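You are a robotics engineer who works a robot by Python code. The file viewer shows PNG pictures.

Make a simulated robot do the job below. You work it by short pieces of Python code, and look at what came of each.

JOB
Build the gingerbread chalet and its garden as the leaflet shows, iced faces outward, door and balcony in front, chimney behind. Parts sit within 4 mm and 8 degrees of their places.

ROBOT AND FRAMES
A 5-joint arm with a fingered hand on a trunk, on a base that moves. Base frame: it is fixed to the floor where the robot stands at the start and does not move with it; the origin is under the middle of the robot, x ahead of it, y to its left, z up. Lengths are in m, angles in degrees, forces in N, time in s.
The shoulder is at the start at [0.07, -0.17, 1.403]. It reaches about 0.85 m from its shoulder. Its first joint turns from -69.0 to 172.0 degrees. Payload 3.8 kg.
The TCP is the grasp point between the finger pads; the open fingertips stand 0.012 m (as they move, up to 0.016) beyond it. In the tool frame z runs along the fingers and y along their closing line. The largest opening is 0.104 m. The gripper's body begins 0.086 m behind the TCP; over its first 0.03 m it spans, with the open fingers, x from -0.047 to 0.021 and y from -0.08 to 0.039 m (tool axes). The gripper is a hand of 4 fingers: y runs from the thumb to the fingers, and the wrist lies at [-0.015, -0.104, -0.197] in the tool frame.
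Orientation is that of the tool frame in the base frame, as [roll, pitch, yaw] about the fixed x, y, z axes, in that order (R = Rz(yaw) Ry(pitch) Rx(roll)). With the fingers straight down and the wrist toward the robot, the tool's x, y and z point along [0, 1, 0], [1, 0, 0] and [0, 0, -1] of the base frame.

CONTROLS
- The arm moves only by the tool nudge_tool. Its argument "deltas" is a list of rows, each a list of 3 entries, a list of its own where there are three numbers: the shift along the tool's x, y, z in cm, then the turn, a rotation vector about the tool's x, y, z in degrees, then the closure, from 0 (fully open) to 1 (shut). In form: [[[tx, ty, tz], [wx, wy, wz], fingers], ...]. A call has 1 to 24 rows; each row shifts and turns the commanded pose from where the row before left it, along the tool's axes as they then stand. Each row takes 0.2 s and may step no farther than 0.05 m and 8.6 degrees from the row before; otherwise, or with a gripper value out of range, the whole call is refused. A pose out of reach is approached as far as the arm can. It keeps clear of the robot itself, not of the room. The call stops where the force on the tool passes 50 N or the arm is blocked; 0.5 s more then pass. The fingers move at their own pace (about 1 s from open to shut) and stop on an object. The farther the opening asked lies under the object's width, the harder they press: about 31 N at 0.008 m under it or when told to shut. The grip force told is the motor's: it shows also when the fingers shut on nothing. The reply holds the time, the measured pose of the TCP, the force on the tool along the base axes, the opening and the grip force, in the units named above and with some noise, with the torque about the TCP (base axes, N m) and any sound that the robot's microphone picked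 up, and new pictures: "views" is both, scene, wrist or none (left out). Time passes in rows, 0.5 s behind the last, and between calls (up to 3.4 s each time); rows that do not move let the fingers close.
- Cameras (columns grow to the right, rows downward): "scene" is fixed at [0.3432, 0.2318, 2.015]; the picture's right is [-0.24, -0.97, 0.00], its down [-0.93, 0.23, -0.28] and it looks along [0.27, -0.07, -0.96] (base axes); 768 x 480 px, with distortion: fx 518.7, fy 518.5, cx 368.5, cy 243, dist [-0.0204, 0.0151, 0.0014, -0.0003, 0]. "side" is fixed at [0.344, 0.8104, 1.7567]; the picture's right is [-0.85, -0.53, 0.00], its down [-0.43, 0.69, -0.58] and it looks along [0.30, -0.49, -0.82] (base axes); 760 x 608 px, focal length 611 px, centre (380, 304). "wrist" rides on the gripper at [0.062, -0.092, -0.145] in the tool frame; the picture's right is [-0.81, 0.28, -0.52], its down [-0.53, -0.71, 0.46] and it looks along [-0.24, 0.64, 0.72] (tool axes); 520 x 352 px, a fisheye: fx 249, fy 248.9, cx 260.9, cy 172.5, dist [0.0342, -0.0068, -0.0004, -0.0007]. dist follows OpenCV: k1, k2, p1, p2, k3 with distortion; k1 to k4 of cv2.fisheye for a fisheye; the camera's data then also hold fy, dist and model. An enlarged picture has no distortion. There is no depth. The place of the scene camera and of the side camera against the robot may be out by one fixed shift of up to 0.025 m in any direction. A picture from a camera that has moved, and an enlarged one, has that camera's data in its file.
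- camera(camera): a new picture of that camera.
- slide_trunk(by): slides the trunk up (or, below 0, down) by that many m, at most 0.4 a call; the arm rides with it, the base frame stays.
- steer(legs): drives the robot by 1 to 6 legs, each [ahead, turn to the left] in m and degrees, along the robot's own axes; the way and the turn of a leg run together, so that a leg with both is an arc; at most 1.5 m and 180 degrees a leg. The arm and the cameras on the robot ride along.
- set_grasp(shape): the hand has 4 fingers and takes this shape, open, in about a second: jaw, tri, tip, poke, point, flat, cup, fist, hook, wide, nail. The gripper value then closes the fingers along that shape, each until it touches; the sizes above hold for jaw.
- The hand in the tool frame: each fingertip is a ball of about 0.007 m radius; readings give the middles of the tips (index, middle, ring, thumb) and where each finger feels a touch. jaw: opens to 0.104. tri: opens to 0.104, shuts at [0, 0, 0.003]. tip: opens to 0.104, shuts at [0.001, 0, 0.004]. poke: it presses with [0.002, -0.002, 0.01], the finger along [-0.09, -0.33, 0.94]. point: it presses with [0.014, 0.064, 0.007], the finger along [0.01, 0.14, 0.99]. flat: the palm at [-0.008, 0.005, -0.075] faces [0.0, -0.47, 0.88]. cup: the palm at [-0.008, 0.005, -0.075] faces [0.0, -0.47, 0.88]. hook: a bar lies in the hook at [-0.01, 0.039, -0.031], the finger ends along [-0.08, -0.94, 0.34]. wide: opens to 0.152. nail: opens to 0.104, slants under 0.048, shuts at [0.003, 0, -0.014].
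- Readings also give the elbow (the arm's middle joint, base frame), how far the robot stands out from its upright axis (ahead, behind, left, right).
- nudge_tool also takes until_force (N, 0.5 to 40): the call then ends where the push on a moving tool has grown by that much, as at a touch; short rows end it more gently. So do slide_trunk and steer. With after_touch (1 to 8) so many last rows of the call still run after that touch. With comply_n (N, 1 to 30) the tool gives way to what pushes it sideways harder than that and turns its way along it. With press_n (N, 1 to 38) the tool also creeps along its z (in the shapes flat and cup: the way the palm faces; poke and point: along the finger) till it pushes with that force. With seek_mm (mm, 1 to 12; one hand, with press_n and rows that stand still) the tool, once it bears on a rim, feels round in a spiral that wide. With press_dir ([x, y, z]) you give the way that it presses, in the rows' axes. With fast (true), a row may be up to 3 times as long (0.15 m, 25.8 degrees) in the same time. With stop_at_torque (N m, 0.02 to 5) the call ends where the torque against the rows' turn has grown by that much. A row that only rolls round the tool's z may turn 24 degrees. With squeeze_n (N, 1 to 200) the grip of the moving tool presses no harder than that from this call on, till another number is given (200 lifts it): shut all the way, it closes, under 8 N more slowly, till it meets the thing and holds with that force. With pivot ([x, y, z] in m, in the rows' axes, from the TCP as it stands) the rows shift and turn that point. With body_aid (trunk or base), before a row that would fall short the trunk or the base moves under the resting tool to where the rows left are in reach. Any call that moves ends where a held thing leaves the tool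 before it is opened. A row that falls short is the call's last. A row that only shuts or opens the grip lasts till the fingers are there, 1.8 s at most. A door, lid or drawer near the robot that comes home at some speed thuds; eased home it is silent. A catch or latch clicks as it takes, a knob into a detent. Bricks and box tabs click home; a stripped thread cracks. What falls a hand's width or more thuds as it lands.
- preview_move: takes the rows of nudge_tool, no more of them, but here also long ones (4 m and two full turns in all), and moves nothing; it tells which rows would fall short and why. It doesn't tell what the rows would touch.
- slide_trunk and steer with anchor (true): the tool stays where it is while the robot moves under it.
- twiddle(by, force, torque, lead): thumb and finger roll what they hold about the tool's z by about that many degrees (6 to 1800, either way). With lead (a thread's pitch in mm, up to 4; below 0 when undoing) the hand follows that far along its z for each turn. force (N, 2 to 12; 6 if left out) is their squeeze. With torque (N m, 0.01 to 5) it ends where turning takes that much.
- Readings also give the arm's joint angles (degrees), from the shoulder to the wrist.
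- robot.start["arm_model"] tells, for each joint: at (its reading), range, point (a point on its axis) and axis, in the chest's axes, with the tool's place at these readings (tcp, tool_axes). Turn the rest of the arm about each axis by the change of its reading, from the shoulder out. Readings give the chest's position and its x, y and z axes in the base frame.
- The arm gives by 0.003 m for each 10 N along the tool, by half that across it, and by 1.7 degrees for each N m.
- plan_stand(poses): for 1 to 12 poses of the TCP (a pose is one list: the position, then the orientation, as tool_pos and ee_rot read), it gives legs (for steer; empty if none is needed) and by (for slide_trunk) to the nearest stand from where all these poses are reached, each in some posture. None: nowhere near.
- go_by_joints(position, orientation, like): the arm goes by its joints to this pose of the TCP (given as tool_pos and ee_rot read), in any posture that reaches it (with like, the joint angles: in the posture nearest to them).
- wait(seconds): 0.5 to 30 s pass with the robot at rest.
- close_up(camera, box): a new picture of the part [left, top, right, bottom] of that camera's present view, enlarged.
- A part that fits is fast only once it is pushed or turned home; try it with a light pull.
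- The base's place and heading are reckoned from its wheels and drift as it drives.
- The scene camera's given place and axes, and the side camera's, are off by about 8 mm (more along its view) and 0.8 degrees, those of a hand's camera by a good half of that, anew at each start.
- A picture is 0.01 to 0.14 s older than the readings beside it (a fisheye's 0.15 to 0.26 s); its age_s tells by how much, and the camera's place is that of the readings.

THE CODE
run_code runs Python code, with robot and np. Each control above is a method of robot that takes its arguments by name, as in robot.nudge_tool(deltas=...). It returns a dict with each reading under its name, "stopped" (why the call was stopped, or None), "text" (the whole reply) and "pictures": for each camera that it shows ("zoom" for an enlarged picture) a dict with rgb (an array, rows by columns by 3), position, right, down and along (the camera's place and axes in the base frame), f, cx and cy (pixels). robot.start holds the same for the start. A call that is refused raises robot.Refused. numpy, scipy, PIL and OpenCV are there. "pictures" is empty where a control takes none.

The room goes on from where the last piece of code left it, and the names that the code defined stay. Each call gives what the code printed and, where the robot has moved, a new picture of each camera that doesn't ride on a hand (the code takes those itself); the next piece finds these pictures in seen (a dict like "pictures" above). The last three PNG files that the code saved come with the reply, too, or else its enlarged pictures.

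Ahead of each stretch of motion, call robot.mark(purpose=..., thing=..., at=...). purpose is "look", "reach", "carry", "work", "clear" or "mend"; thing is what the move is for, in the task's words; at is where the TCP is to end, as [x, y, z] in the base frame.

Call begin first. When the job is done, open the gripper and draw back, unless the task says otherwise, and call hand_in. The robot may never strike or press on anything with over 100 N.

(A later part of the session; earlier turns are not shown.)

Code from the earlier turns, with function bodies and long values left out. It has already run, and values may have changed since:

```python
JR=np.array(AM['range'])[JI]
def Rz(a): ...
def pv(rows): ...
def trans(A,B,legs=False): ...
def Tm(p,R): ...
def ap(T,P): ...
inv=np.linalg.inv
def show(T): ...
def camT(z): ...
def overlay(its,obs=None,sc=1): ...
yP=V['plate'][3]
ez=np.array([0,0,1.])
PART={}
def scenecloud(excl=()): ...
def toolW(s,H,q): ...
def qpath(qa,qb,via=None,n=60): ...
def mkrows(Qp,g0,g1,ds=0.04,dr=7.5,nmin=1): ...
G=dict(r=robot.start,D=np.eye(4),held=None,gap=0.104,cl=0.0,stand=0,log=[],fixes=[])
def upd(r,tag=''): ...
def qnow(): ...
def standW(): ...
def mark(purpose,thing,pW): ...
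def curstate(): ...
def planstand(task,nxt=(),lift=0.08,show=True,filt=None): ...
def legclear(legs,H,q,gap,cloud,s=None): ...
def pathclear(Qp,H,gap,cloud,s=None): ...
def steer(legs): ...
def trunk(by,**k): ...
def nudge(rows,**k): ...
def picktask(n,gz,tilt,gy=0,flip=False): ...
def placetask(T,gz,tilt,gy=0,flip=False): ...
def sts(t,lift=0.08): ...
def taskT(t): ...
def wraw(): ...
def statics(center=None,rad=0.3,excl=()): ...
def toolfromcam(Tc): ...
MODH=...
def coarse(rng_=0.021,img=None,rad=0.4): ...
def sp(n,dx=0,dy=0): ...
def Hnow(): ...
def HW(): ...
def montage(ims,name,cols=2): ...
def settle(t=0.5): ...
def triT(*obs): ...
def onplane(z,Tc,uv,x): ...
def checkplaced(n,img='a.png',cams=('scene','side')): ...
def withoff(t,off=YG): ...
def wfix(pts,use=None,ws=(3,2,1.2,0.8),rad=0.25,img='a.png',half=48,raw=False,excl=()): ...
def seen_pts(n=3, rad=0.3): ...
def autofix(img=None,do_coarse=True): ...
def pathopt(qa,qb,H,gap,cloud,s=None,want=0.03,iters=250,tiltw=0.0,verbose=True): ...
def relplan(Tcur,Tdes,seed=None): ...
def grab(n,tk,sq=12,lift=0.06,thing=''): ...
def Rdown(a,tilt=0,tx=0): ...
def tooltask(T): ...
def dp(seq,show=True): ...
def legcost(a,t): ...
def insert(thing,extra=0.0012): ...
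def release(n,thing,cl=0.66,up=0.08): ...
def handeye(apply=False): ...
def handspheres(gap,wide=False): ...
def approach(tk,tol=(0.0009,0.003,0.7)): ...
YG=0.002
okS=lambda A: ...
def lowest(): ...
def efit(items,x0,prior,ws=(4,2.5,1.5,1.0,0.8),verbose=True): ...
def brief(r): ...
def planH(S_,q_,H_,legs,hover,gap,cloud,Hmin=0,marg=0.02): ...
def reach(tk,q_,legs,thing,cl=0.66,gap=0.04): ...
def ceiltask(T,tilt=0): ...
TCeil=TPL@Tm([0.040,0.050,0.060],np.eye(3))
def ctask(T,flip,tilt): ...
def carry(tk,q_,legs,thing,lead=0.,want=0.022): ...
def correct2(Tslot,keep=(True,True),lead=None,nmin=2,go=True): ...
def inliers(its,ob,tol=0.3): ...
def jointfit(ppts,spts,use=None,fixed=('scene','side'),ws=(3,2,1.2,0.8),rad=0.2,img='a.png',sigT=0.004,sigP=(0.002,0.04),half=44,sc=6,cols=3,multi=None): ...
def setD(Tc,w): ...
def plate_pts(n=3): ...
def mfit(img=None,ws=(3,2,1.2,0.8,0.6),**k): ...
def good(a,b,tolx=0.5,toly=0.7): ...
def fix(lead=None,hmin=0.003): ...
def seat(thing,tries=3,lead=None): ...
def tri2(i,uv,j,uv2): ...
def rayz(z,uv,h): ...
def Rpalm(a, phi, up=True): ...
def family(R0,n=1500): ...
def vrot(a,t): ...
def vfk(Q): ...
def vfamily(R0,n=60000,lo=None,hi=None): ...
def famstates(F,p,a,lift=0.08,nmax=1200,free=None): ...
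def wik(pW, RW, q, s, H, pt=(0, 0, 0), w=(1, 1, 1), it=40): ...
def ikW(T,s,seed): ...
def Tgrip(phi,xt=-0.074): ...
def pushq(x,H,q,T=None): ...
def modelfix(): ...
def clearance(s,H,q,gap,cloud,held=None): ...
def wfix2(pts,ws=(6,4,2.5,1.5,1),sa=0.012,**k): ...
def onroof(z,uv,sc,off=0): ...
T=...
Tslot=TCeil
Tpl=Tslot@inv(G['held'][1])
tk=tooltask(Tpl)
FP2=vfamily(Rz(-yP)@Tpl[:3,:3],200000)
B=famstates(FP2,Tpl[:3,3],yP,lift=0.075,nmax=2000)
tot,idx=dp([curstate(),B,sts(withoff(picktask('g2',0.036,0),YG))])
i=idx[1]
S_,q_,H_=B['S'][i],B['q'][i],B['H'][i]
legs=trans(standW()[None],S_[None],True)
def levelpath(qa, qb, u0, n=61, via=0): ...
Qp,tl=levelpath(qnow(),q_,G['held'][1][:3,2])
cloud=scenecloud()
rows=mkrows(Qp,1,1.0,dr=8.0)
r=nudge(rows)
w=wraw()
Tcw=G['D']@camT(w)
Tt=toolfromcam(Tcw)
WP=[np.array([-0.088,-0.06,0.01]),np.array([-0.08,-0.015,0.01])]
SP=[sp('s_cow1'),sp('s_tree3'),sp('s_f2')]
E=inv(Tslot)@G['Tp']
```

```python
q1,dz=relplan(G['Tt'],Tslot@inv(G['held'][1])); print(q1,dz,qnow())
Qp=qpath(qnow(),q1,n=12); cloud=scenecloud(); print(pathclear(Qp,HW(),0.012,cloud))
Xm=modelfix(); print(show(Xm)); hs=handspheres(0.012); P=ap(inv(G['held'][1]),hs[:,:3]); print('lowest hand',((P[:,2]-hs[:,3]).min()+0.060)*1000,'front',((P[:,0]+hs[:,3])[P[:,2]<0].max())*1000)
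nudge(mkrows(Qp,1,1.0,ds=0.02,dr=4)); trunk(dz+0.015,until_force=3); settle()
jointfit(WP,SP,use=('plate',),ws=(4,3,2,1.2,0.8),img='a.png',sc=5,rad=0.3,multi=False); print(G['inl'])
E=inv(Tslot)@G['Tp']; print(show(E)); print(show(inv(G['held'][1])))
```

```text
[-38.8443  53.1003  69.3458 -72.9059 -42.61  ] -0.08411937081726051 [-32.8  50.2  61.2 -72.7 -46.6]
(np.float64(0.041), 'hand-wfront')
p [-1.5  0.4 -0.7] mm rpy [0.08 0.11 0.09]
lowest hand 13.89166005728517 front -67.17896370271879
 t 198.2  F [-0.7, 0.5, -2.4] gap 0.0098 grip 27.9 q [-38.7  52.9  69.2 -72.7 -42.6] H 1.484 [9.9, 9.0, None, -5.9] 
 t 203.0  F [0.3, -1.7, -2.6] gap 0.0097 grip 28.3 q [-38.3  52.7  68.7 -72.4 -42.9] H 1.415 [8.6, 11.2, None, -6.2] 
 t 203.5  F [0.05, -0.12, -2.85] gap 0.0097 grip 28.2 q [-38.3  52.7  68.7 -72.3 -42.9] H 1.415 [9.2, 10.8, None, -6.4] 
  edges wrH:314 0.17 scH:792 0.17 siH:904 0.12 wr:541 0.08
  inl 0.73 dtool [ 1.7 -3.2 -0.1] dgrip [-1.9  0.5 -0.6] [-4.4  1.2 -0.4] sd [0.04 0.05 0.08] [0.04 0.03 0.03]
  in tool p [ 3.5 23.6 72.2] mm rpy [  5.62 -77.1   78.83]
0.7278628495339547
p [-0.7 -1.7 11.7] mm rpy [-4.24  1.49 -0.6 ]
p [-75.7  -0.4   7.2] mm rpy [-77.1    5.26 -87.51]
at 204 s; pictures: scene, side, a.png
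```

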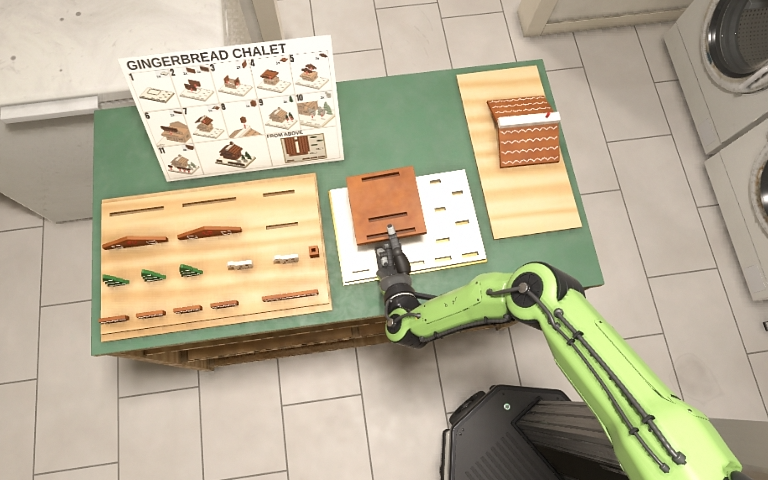

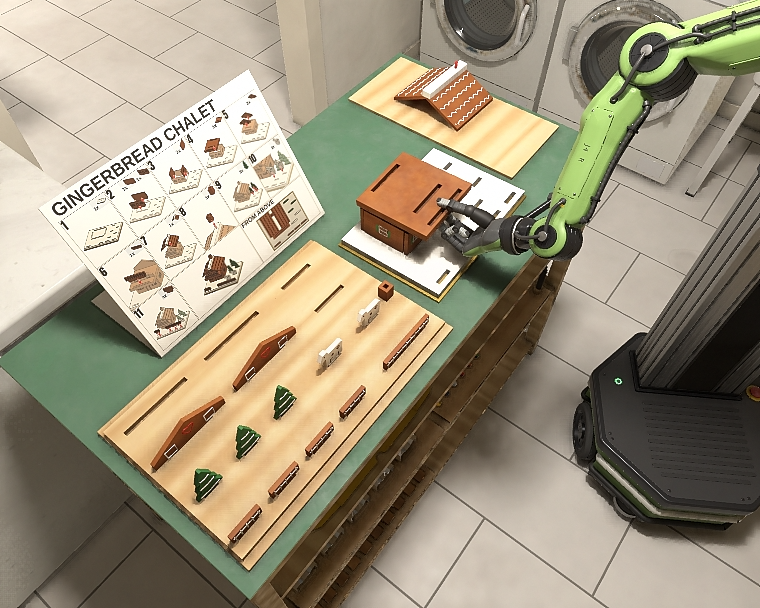

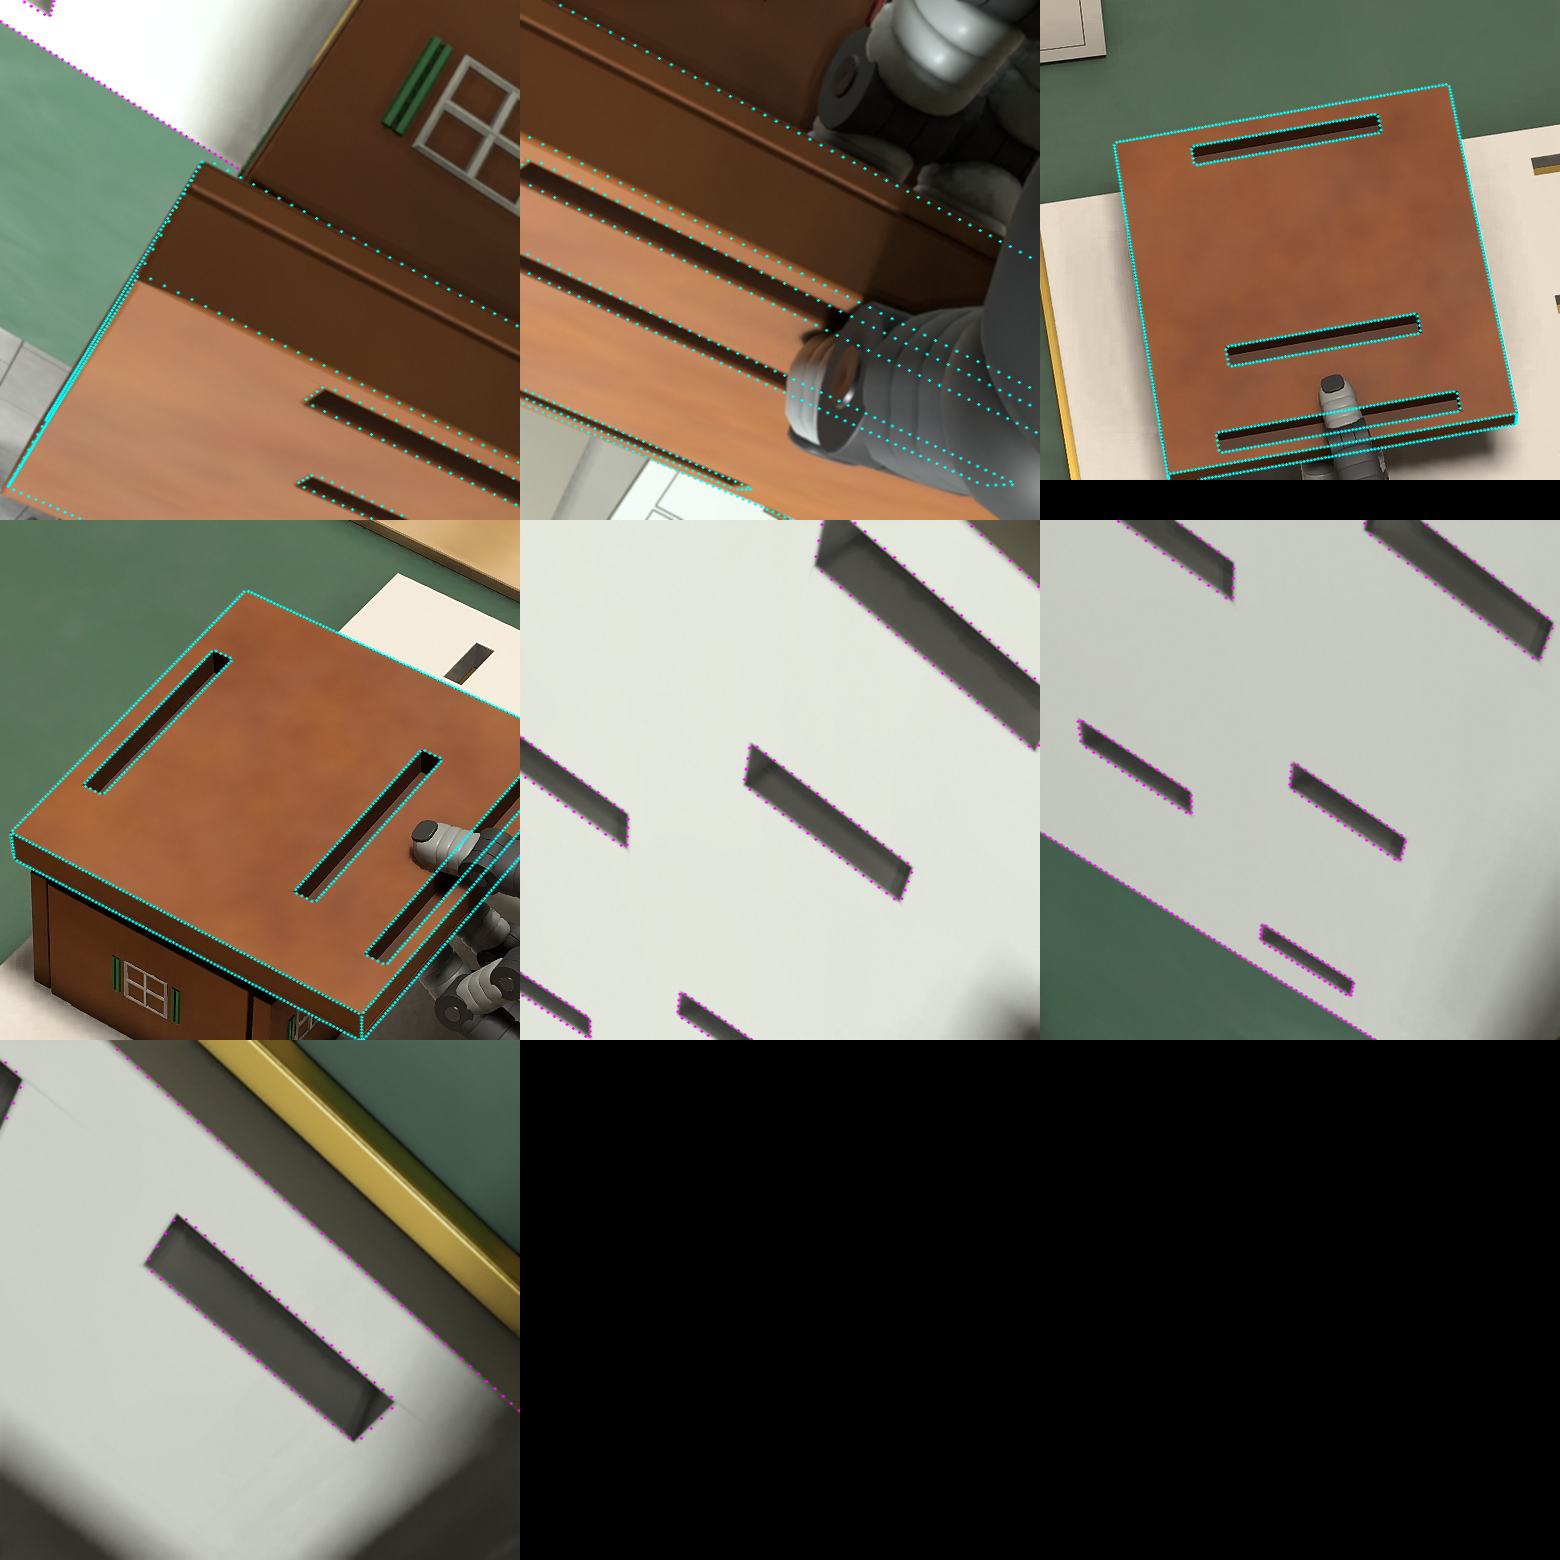

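```python
print([l['fingertips'] for t,l in G['log'][-6:] if 'fingertips' in l])
def plug(T):
    return (ap(inv(Tslot)@T,np.array([[-46,-61,-7.5],[-46,61,-7.5],[46,61,-7.5],[46,-61,-7.5]])/1000)*1000-[[-46,-61,0],[-46,61,0],[46,61,0],[46,-61,0]]).round(1).tolist()
print(plug(G['Tp']))
q1,dz=relplan(G['Tt'],Tslot@inv(G['held'][1])); print(q1,dz,qnow())
nudge(mkrows(qpath(qnow(),q1,n=12),1,1.0,ds=0.02,dr=2,nmin=3)); settle(); print(G['r']['fingertips'])
jointfit(WP,SP,use=('plate',),ws=(4,3,2,1.2,0.8),img='a.png',sc=5,rad=0.3,multi=False); print(G['inl'])
E=inv(Tslot)@G['Tp']; print(show(E)); print(plug(G['Tp']))
```

```text
[[[0.0109, 0.0135, 0.0038], [-0.0097, 0.0135, 0.0027], [-0.0248, -0.0039, -0.0649], [-0.0001, -0.0118, 0.0031]], [[0.008, 0.0138, 0.0036], [-0.007, 0.014, 0.0037], [-0.0248, -0.0039, -0.0649], [-0.0001, -0.0118, 0.0031]], [[0.0071, 0.0139, 0.0031], [-0.007, 0.014, 0.0037], [-0.0248, -0.0039, -0.0649], [-0.0001, -0.0118, 0.0031]], [[0.0071, 0.0139, 0.0031], [-0.007, 0.014, 0.0037], [-0.0248, -0.0039, -0.0649], [0.0001, -0.0098, 0.003]], [[0.0101, 0.0132, 0.0042], [-0.0089, 0.0153, 0.0028], [-0.0248, -0.0039, -0.0649], [-0.0005, -0.0108, 0.0024]], [[0.0101, 0.0132, 0.0042], [-0.0089, 0.0153, 0.0028], [-0.0248, -0.0039, -0.0649], [-0.0001, -0.0108, 0.0031]]]
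[[-1.4, -1.6, 10.0], [-0.3, -1.9, 0.9], [-0.4, -2.9, -1.5], [-1.4, -2.5, 7.6]]
[-42.9317  55.41    73.3577 -74.0228 -35.7347] -0.03197450882368158 [-38.3  52.7  68.7 -72.3 -42.9]
 t 204.6  F [-0.7, 0.0, -3.3] gap 0.0098 grip 28.3 q [-42.9  55.4  73.5 -74.4 -36. ] H 1.415 [9.7, 10.9, None, -5.8] 
 t 205.1  F [-0.02, -0.02, -2.97] gap 0.0098 grip 28.2 q [-42.7  55.4  73.3 -74.4 -36.2] H 1.415 [9.3, 11.4, None, -6.3] 
[[0.009, 0.0134, 0.0049], [-0.0089, 0.0153, 0.0028], [-0.0248, -0.0039, -0.0649], [0.0006, -0.0105, 0.0026]]
  edges wrH:174 0.12 scH:695 0.15 siH:877 0.08 wr:486 0.10
  inl 0.71 dtool [0.5 0.6 1.2] dgrip [ 0.4 -0.2 -0.4] [ 1.8 -0.  -0.2] sd [0.05 0.07 0.08] [0.04 0.03 0.03]
  in tool p [ 3.8 24.  72.5] mm rpy [  8.19 -77.09  78.04]
0.7100191005382879
p [-0.4 -0.3 32. ] mm rpy [ 1.34 -0.07 -0.26]
[[-0.6, 0.1, 23.0], [-0.1, 0.1, 25.9], [-0.1, -0.3, 26.0], [-0.6, -0.3, 23.2]]
at 205 s; pictures: scene, side, a.png
```

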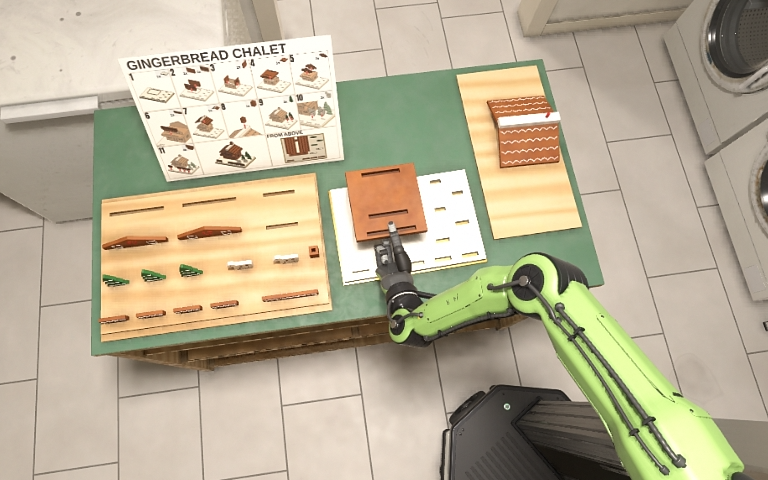

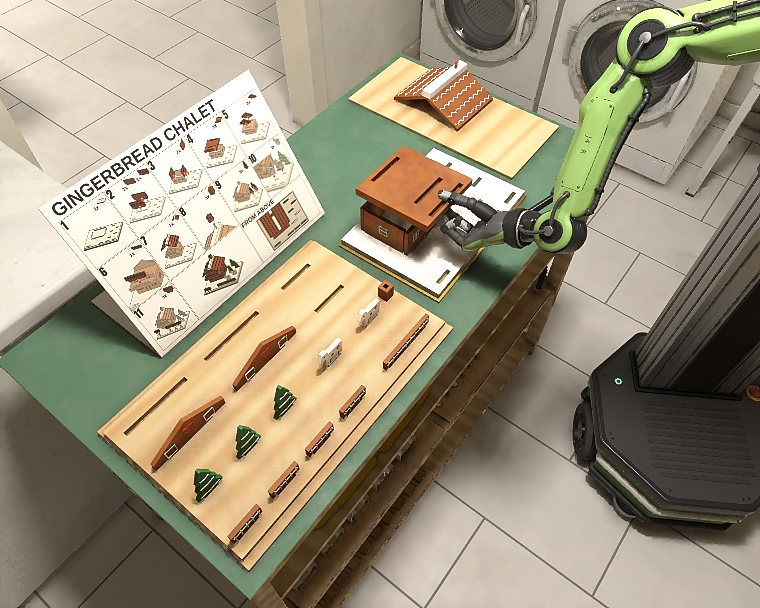

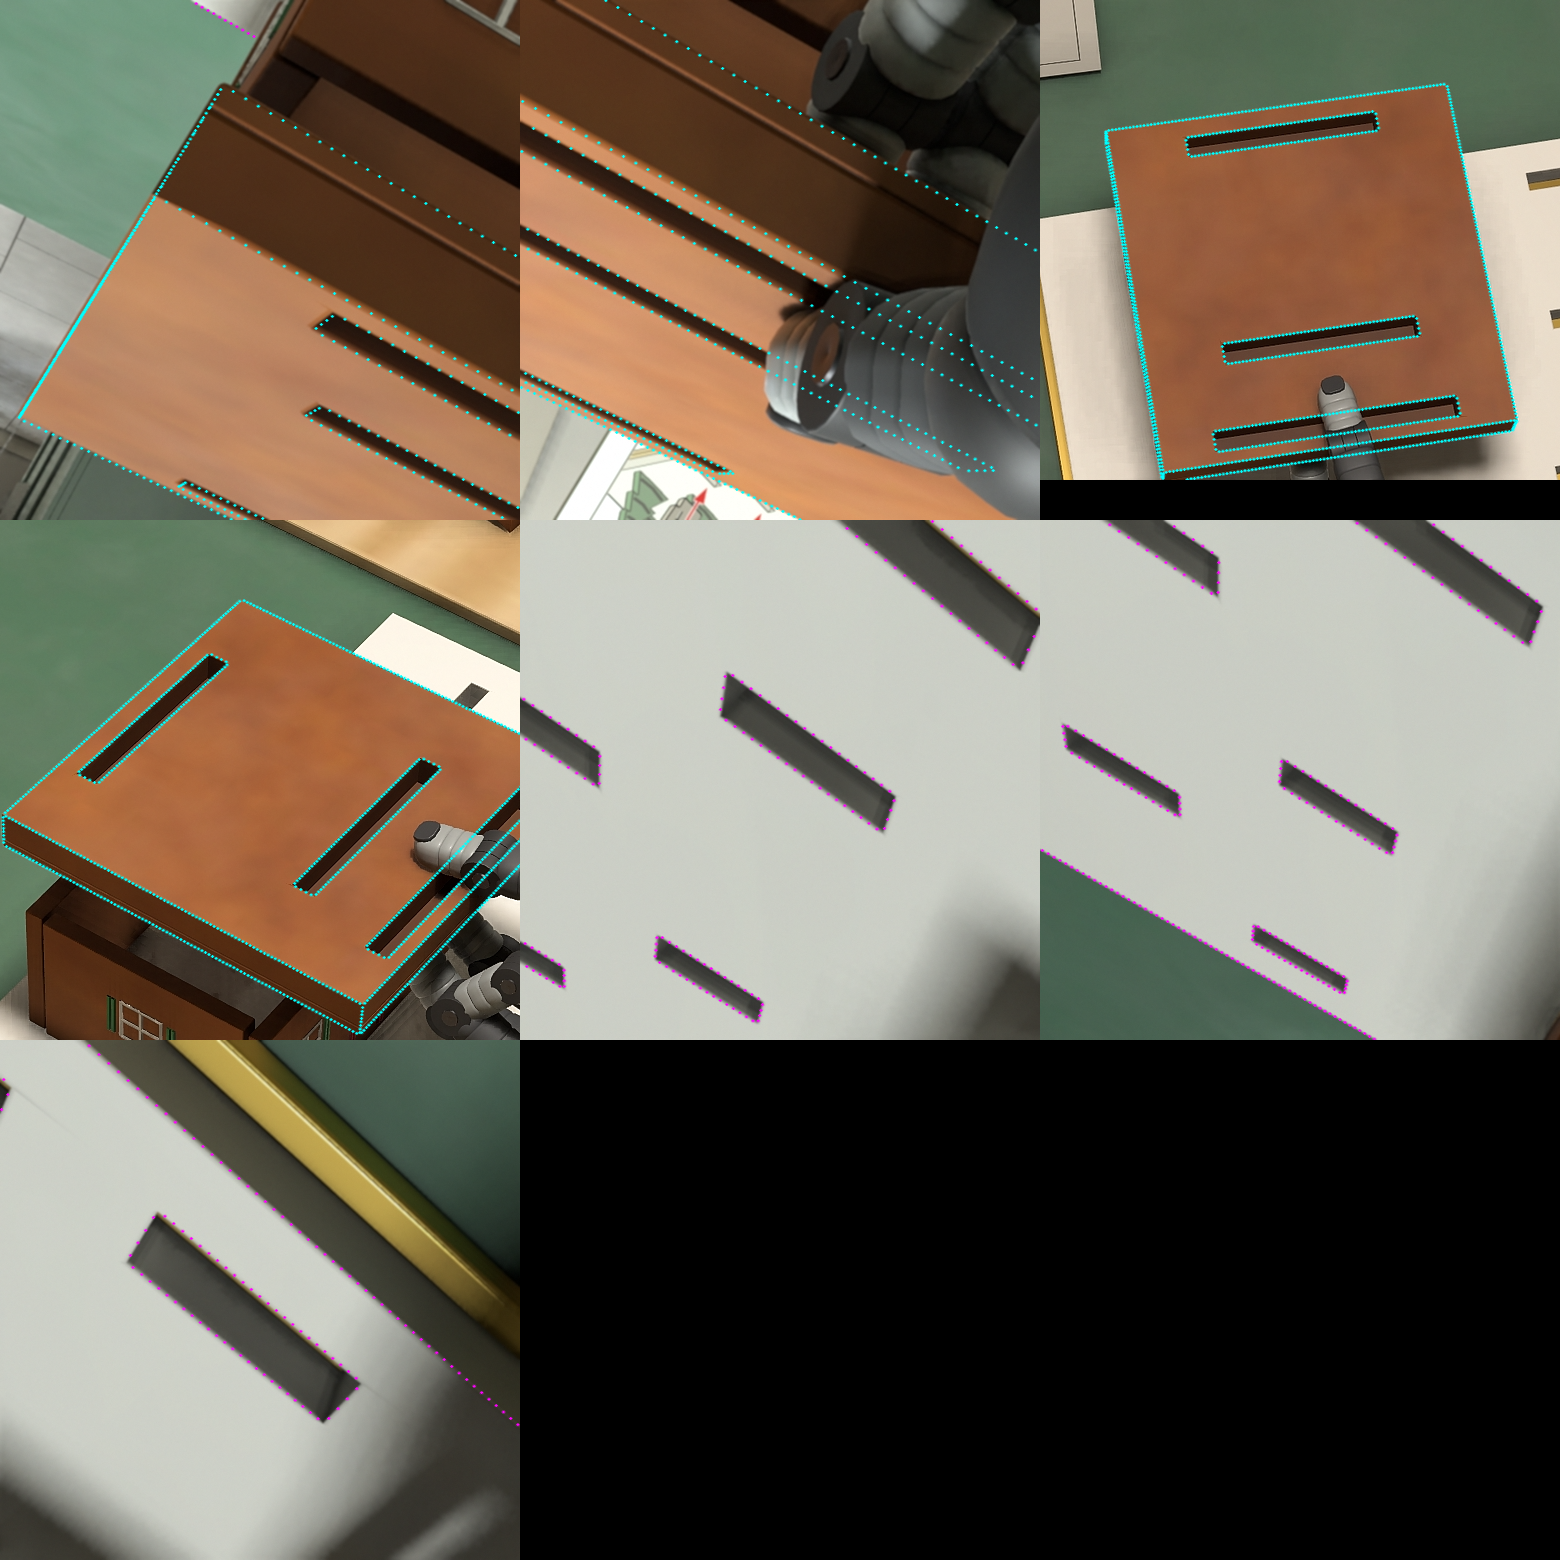

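```python
hs=handspheres(0.012); P=ap(inv(G['held'][1]),hs[:,:3]); print('lowest hand',((P[:,2]-hs[:,3]).min()+0.060)*1000)
H0=Hnow(); mark('carry','ceiling',G['Tt'][:3,3]-E[2,3]*ez)
r=trunk(-(E[2,3]+0.0005),until_force=2.5); print('sank',H0-Hnow(),r['moment']); r=upd(robot.wait(seconds=0.5)); brief(r); print(r['moment'])
jointfit(WP,SP,use=('plate',),ws=(4,3,2,1.2,0.8),img='a.png',sc=5,rad=0.3,multi=False); print(G['inl'])
E=inv(Tslot)@G['Tp']; print(show(E)); print(plug(G['Tp']))
```

```text
lowest hand 13.490754540323904
 t 208.2 STOP the force on the tool changed by as much as was asked; the commanded pose is now the measured one F [-0.3, 0.2, 0.8] gap 0.01 grip 28.3 q [-42.7  55.5  73.4 -74.6 -36.2] H 1.381 [9.5, 10.8, None, -6.9] 
sank 0.03400000000000003 [-0.13, 0.12, -0.02]
 t 208.7  F [-0.19, -0.12, 0.97] gap 0.01 grip 27.6 q [-42.7  55.5  73.4 -74.6 -36.1] H 1.381 [9.5, 9.8, None, -7.0] 
[-0.15, 0.11, 0.01]
  edges wrH:249 0.14 scH:681 0.12 siH:821 0.08 wr:522 0.08
  inl 0.69 dtool [ 0.3  0.1 -2.2] dgrip [0.2 0.1 2. ] [-1.6 -1.3  0.5] sd [0.04 0.06 0.08] [0.04 0.03 0.03]
  in tool p [ 3.6 22.2 73.2] mm rpy [  5.16 -78.46  79.47]
0.6886709858168447
p [-0.6  0.1  1.7] mm rpy [-0.2  -1.64  0.14]
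[[-0.2, -0.1, -6.9], [-0.5, -0.1, -7.3], [-0.6, 0.1, -4.7], [-0.3, 0.1, -4.3]]
at 209 s; pictures: scene, side, a.png
```

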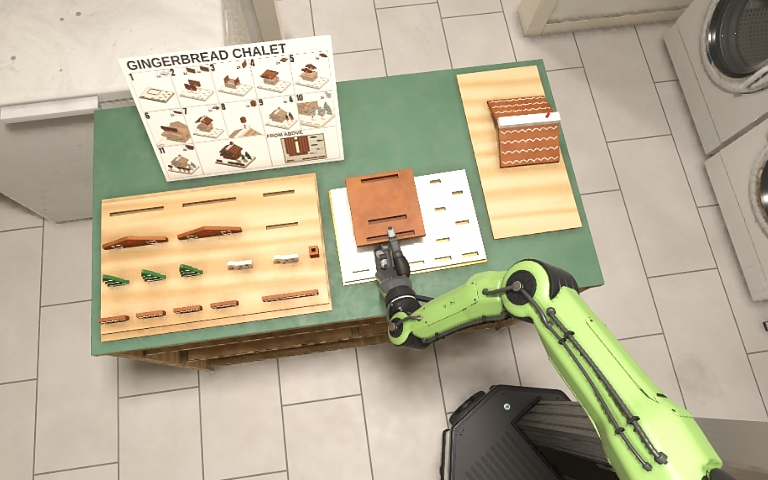

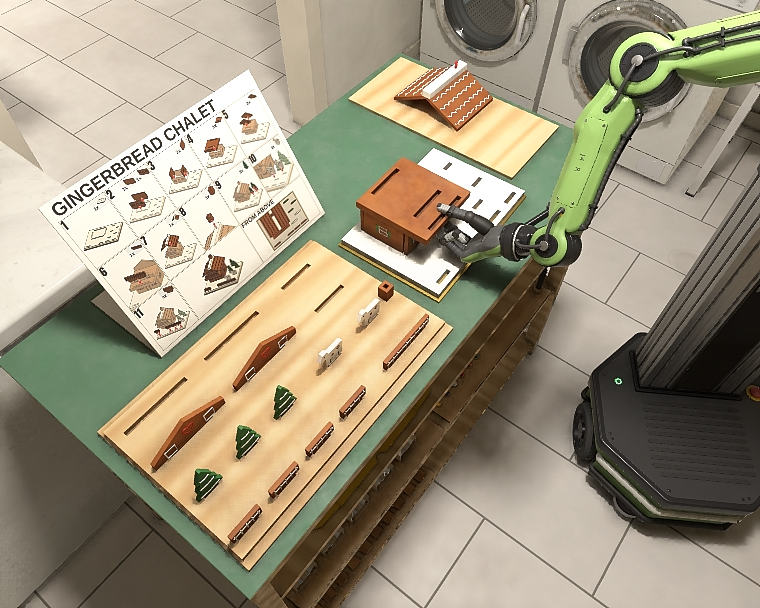

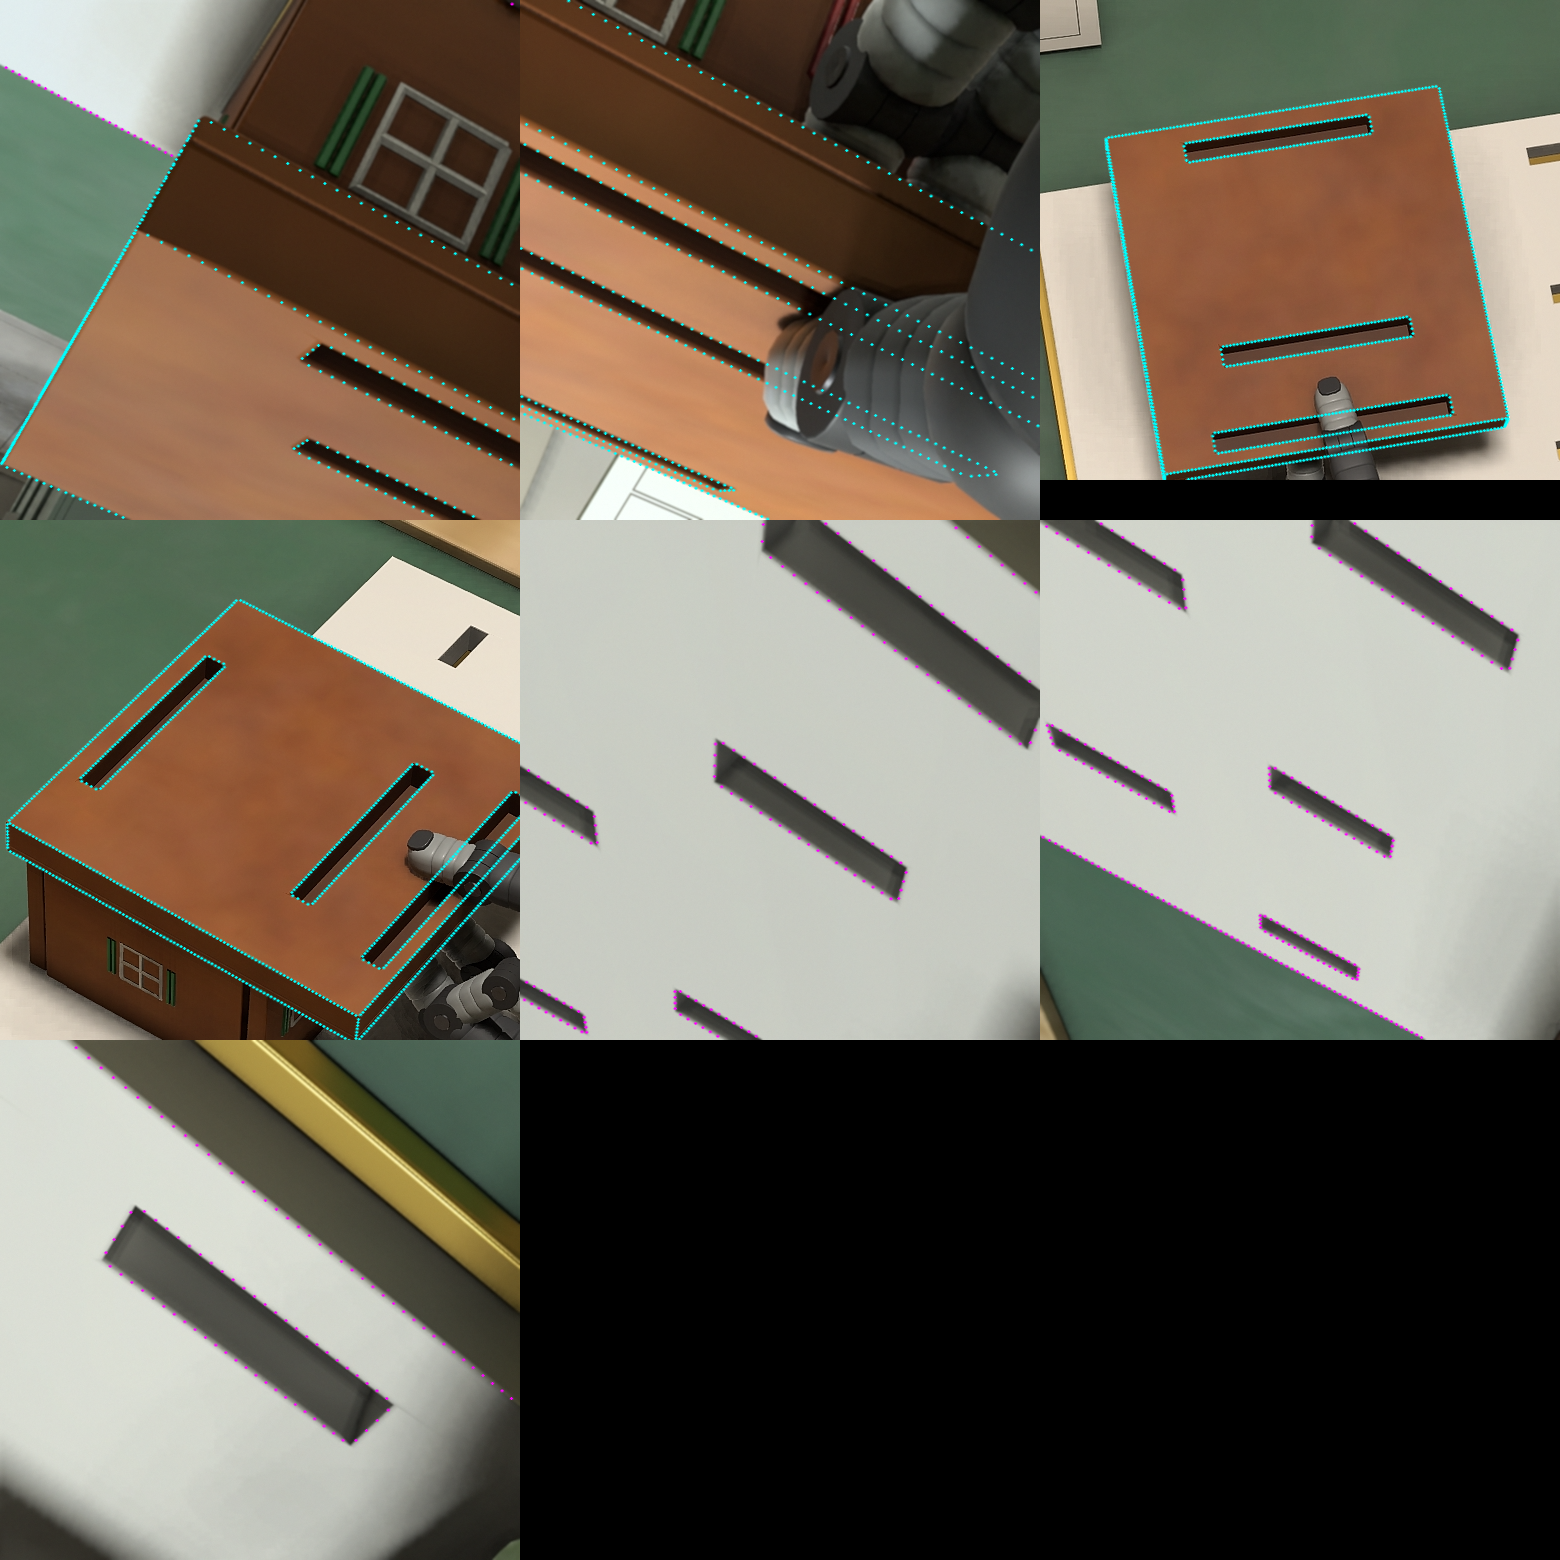

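```python
Xm=modelfix(); s=standW(); H=HW(); q=qnow(); Qp=[q]; cloud0=None
for u in np.linspace(0,1,9)[1:]:
    P=G['Tt'][:3,3]-Tslot[:3,0]*0.048*u+ez*0.0015*min(1,u*4)
    q,e,d=wik(ap(inv(Xm),P),Xm[:3,:3].T@G['Tt'][:3,:3],q,s,H,(0,0,0),(1,1,0.5)); Qp.append(q)
Qp=np.array(Qp); print(Qp[-1],e)
hs=handspheres(0.03)
for q in Qp[::2]:
    Th=inv(Tslot)@Xm@toolW(s,H,q); P=ap(Th,hs[:,:3]); print(((P[:,2]-hs[:,3]).min()+0.060)*1000,(ap(Th,[[0.008,0.021,0.004],[-0.009,0.021,0.004],[0,-0.0215,0.003]])*1000).round(1).tolist())
mark('clear','ceiling',(Xm@toolW(s,H,Qp[-1]))[:3,3])
rows=[[[0,0,0],[0,0,0],0.72]]+mkrows(Qp,0,0.72,ds=0.016)
r=nudge(rows); PART['ceil'].update(where='placed',T=Tslot.copy(),goal=Tslot.copy()); G['held']=None
checkplaced('ceil')
```

```text
[-41.7441  54.3228  82.1045 -84.0073 -36.497 ] [ 0.0782 -0.6809  1.0551]
8.030161160280672 [[-68.1, -5.9, -13.2], [-68.8, 11.0, -11.8], [-78.9, -1.9, 28.5]]
9.532892033123401 [[-80.1, -5.9, -11.7], [-80.8, 11.0, -10.3], [-90.9, -1.9, 30.0]]
9.591794541137135 [[-92.2, -6.0, -11.8], [-92.8, 11.0, -10.3], [-102.9, -1.9, 30.0]]
9.666259272787428 [[-104.3, -6.0, -11.8], [-104.8, 10.9, -10.4], [-114.8, -1.8, 30.0]]
9.75756841174307 [[-116.4, -6.1, -11.8], [-116.8, 10.8, -10.4], [-126.7, -1.8, 30.0]]
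 t 211.8  F [-0.1, -0.1, 0.3] gap 0.0319 grip 0.0 q [-41.7  54.2  82.  -83.8 -36.7] H 1.381  
  edges sc:485 0.11 si:780 0.08
  PLACED ceil p [-0.5  0.3  1. ] mm rpy [-0.18 -0.05  0.12] sd [0.05 0.07 0.1 ] [0.05 0.04 0.04]
at 212 s; pictures: scene, side, a.png
```

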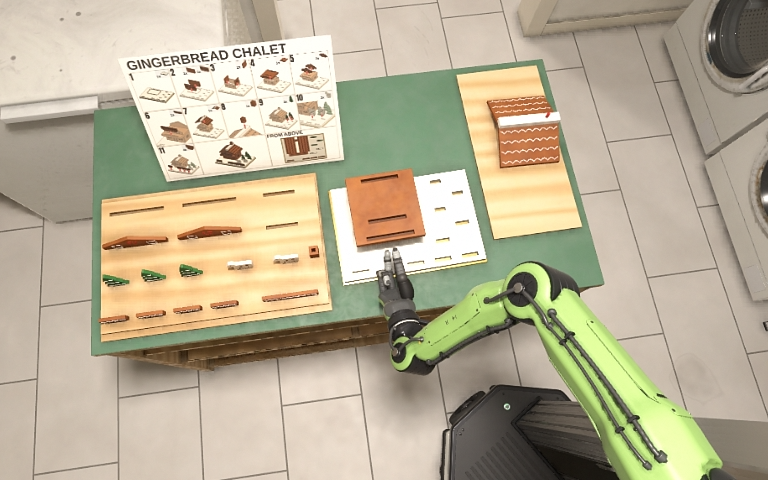

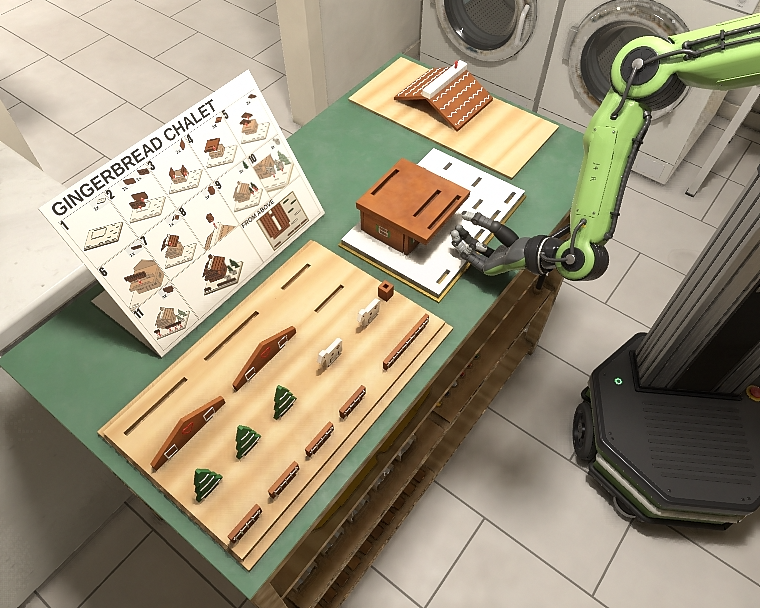

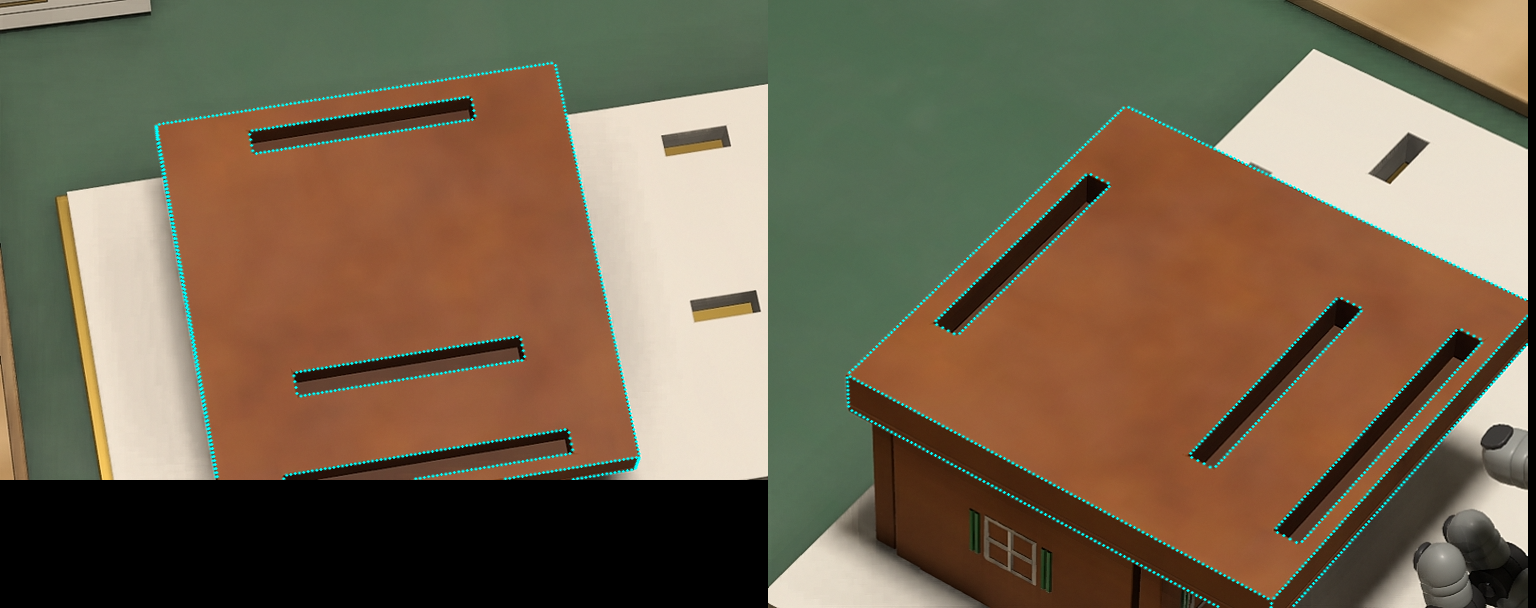

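```python
TC=PART['ceil']['T']; TCl=Tm(TC[:3,3],Rz(np.degrees(np.arctan2(TC[1,0],TC[0,0]))))
def cslot(x,rot=0): return TCl@Tm([x,0,0.015],Rz(rot))
TGB,TGF,TRL=cslot(0.047,180),cslot(-0.047),cslot(-0.084)
def stf(t,lift):
    A=sts(t,lift); k=okS(A); return {n:(v[k] if n in 'S q H C G'.split() else v) for n,v in A.items()}
gz=0.034
F1={g:stf(withoff(picktask(g,gz,0),YG),0.07) for g in('g1','g2')}; F2=stf(withoff(placetask(TGF,gz,0),YG),0.035); print([len(v['S']) for v in F1.values()],len(F2['S']))
res_=[]
for g in ('g1','g2'):
    for flip in (0,1):
        for tl in (-45,-35,-25,-15,0):
            A=stf(withoff(picktask(g,gz,tl,flip=flip),YG),0.07); B=stf(withoff(placetask(TGB,gz,tl,flip=flip),YG),0.035)
            if len(A['S']) and len(B['S']):
                o='g1' if g=='g2' else 'g2'
                t1,i1=dp([curstate(),A,B,F1[o],F2],False); t2,i2=dp([curstate(),F1[o],F2,A,B],False)
                print(g,flip,tl,len(A['S']),len(B['S']),'back first %.1f front first %.1f'%(t1,t2),'C',A['C'][i1[1]].round(1),B['C'][i1[2]].round(1)); res_.append((t1,g,flip,tl,A,B))
            else: print(g,flip,tl,len(A['S']),len(B['S']))
```

```text
[240, 237] 435
g1 0 -45 542 121 back first 49.9 front first 45.2 C 3.4 6.3
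g1 0 -35 424 86 back first 51.2 front first 46.3 C 2.9 6.7
g1 0 -25 166 29 back first 55.6 front first 50.4 C 2.9 9.1
g1 0 -15 86 4 back first 66.1 front first 59.4 C 3.6 17.8
g1 0 0 224 0
g1 1 -45 392 671 back first 36.9 front first 38.7 C 3.6 1.4
g1 1 -35 279 369 back first 38.5 front first 39.9 C 3.9 1.6
g1 1 -25 128 201 back first 43.0 front first 44.4 C 5.2 5.2
g1 1 -15 36 136 back first 48.8 front first 45.8 C 10.6 4.2
g1 1 0 0 337
g2 0 -45 473 121 back first 52.0 front first 47.4 C 2.3 6.3
g2 0 -35 265 86 back first 53.2 front first 48.4 C 3.4 7.7
g2 0 -25 124 29 back first 57.3 front first 52.0 C 3.7 9.1
g2 0 -15 97 4 back first 67.8 front first 62.2 C 3.5 17.8
g2 0 0 246 0
g2 1 -45 393 671 back first 43.0 front first 41.4 C 3.5 0.8
g2 1 -35 278 369 back first 45.1 front first 43.5 C 4.2 1.7
g2 1 -25 129 201 back first 48.6 front first 48.9 C 5.1 3.5
g2 1 -15 30 136 back first 52.6 front first 55.5 C 8.0 4.2
g2 1 0 1 337 back first 77.0 front first 77.9 C 31.9 2.2
at 212 s; pictures: none, as the robot has not moved
```

```python
for tl in (-45,-35):
    _,g,flip,tl,A,B=[r for r in res_ if r[1]=='g1' and r[2]==1 and r[3]==tl][0]
    tot,idx=dp([curstate(),A,B,F1['g2'],F2]); cloud=scenecloud(); c2=scenecloud(('g1',))
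    S_,q_,H_=A['S'][idx[1]],A['q'][idx[1]],A['H'][idx[1]]
    print(clearance(S_,H_,q_,0.036,cloud),clearance(S_,H_,q_,0.036,c2),clearance(B['S'][idx[2]],B['H'][idx[2]],B['q'][idx[2]],0.036,c2))
    T=inv(PART['g1']['T'])@toolW(S_,H_,q_); print((ap(T,[[0.0083,0.008,0.004],[-0.0084,0.008,0.004],[0,-0.01,0.003],[-0.027,0.003,-0.037],[0.062,-0.092,-0.145]])*1000).round(1).tolist())
print([np.round(F*1000,1).tolist() for F in MODH['gable'].F][0], MODH['gable'].tl, MODH['gable'].tw)
```

```text
total 36.9
   [ 0.167  0.429 80.   ] q [-52.  85.  58.  72. -10.] H 1.28 C 3.6 G 1.12 d 0.36 a 174 [[0.0, -44.37], [0.6775, 8.45]]
   [ 0.082  0.197 60.   ] q [-10.  53.  78. -86.  50.] H 1.44 C 1.4 G 0.95 d 0.42 a -4 [[-0.2486, -19.73]]
   [ 0.158  0.339 60.   ] q [ -4.  35.  93. -76.  73.] H 1.41 C 5.2 G 1.45 d 0.36 a -6 [[0.1616, 0.0]]
   [ 0.158  0.339 32.   ] q [-57.  86. 110. -40. 116.] H 1.45 C 2.6 G 0.83 d 0.36 a -4 [[0.0, -28.0]]
(np.float64(0.012445669560525577), 'hand-g1') (np.float64(0.02042627888414273), 'hand-table') (np.float64(0.023779692688399478), 'hand-ceil')
[[-9.8, -3.1, 25.5], [-9.8, 8.7, 37.3], [8.2, 2.1, 32.1], [-4.8, -7.1, 79.4], [90.2, -146.4, 92.9]]
total 38.5
   [ 0.167  0.429 84.   ] q [-58.  86.  55.  72.  -5.] H 1.30 C 3.9 G 1.11 d 0.36 a 174 [[0.0, -48.37], [0.6792, 16.45]]
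   [ 0.088  0.256 48.   ] q [ -5.  49.  80. -77.  45.] H 1.45 C 1.6 G 0.97 d 0.42 a -4 [[-0.1927, -34.93]]
   [ 0.158  0.339 60.   ] q [ -4.  35.  93. -76.  73.] H 1.41 C 5.2 G 1.45 d 0.36 a -6 [[0.1082, 4.42], [0.0, 7.58]]
   [ 0.158  0.339 32.   ] q [-57.  86. 110. -40. 116.] H 1.45 C 2.6 G 0.83 d 0.36 a -4 [[0.0, -28.0]]
(np.float64(0.01246171490260592), 'hand-g1') (np.float64(0.020793705394329794), 'hand-table') (np.float64(0.024069015416738594), 'hand-ceil')
[[-9.8, -4.6, 26.2], [-9.8, 9.1, 35.7], [8.2, 1.7, 31.8], [-4.8, 0.8, 80.0], [90.2, -134.0, 117.5]]
[[-3.8, -69.8, 0.2], [-3.8, -39.8, 0.2], [-3.8, -39.8, -10.8], [-3.8, 39.8, -10.8], [-3.8, 39.8, 0.2], [-3.8, 69.8, 0.2], [-3.8, 69.8, 15.0], [-3.8, 0.0, 49.8], [-3.8, -69.8, 15.0]] 11 80
at 212 s; pictures: none, as the robot has not moved
```

```python
_,g,flip,tl,A,B=[r for r in res_ if r[1]=='g1' and r[2]==1 and r[3]==-45][0]
tk=withoff(picktask('g1',gz,-42,flip=1),YG); tkp=withoff(placetask(TGB,gz,-42,flip=1),YG); B=stf(tkp,0.035)
S_,q_,H_,legs=planstand(tk,[B,F1['g2'],F2],lift=0.07,filt=okS); cloud=scenecloud(); print(legs)
def ways(S_,q_,legs,gap,Hs=(1.40,1.43,1.46,1.486)):
    for H in Hs:
        print(H,'drive first',legclear(legs,H,qnow(),gap,cloud),pathclear(qpath(qnow(),q_),H,gap,cloud,S_),'| arm first',pathclear(qpath(qnow(),q_),H,gap,cloud),legclear(legs,H,q_,gap,cloud))
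ways(S_,q_,legs,0.036)
```

```text
total 36.4
   [ 0.167  0.429 80.   ] q [-53.  87.  58.  71.  -8.] H 1.28 C 3.6 G 1.13 d 0.36 a 174 [[0.0, -44.37], [0.6775, 8.45]]
   [ 0.085  0.226 56.   ] q [-10.  52.  79. -82.  49.] H 1.45 C 1.2 G 0.89 d 0.42 a -4 [[-0.22, -23.91]]
   [ 0.158  0.339 60.   ] q [ -4.  35.  93. -76.  73.] H 1.41 C 5.2 G 1.45 d 0.36 a -6 [[0.1342, 2.67]]
   [ 0.158  0.339 32.   ] q [-57.  86. 110. -40. 116.] H 1.45 C 2.6 G 0.83 d 0.36 a -4 [[0.0, -28.0]]
[[0.0, -44.37], [0.6775, 8.45]]
1.4 drive first (np.float64(-0.02), 'hand-ceil', 0.36) (np.float64(0.001), 'hand-leaflet') | arm first (np.float64(-0.006), 'hand-rail') (np.float64(0.061), 'hand-ceil', 0.36)
1.43 drive first (np.float64(-0.011), 'hand-ceil', 0.36) (np.float64(0.016), 'hand-leaflet') | arm first (np.float64(0.01), 'hand-ceil') (np.float64(0.091), 'hand-ceil', 0.36)
1.46 drive first (np.float64(0.011), 'hand-ceil', 0.36) (np.float64(0.031), 'hand-leaflet') | arm first (np.float64(0.024), 'hand-ceil') (np.float64(0.121), 'hand-ceil', 0.36)
1.486 drive first (np.float64(0.037), 'hand-ceil', 0.36) (np.float64(0.043), 'hand-leaflet') | arm first (np.float64(0.045), 'hand-ceil') (np.float64(0.147), 'hand-ceil', 0.36)
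at 212 s; pictures: none, as the robot has not moved
```

```python
mark('clear','ceiling',toolW(standW(),1.486,qnow())[:3,3]); trunk(1.486-Hnow())
mark('reach','gable',tk['p']); steer(legs); G['D'][2,3]=0; autofix('a.png'); print(G['inl'])
q1,dz=relplan(G['Tt'],taskT(tk),q_); print(q1,dz); cloud=scenecloud()
Qp=pathopt(qnow(),q1,HW(),0.04,cloud,want=0.04); rows=mkrows(Qp,0,0.66); print(len(rows)); pv(rows[:24])
```

```text
t 213.6  F [-0.1, 0.1, -0.5] gap 0.0319 grip 0.2 q [-41.9  54.3  82.2 -83.9 -36.5] H 1.486  
 t 219.8  F [0.8, 0.0, 0.2] gap 0.0319 grip 0.0 q [-41.9  54.4  82.3 -84.1 -36.3] H 1.485  
 stand [ 0.1649  0.4177 80.1924]
  coarse 0.7 6.3 -0.6 score 20.3 next 16.8 n 295
  wfix n 1318 med 0.17 x [-0.3 -1.5 -0.8] [ 0.08 -0.14  0.27] sd [0.09 0.13 0.2 ]
0.6886709858168447
[-52.8742  87.0054  58.4475  71.2436  -7.5791] -0.2031922809399701
  path via [0. 0. 0. 0. 0. 0. 0. 0. 0. 0.] pen 0.000 (np.float64(0.043), 'hand-leaflet')
19
... -> every row is in reach
fingertips at the last pose, as now bent (base frame): [[0.76, 0.623, 1.098], [0.762, 0.636, 1.111], [0.787, 0.606, 1.165], [0.805, 0.624, 1.105]]
at 220 s; pictures: scene, side, a.png
```

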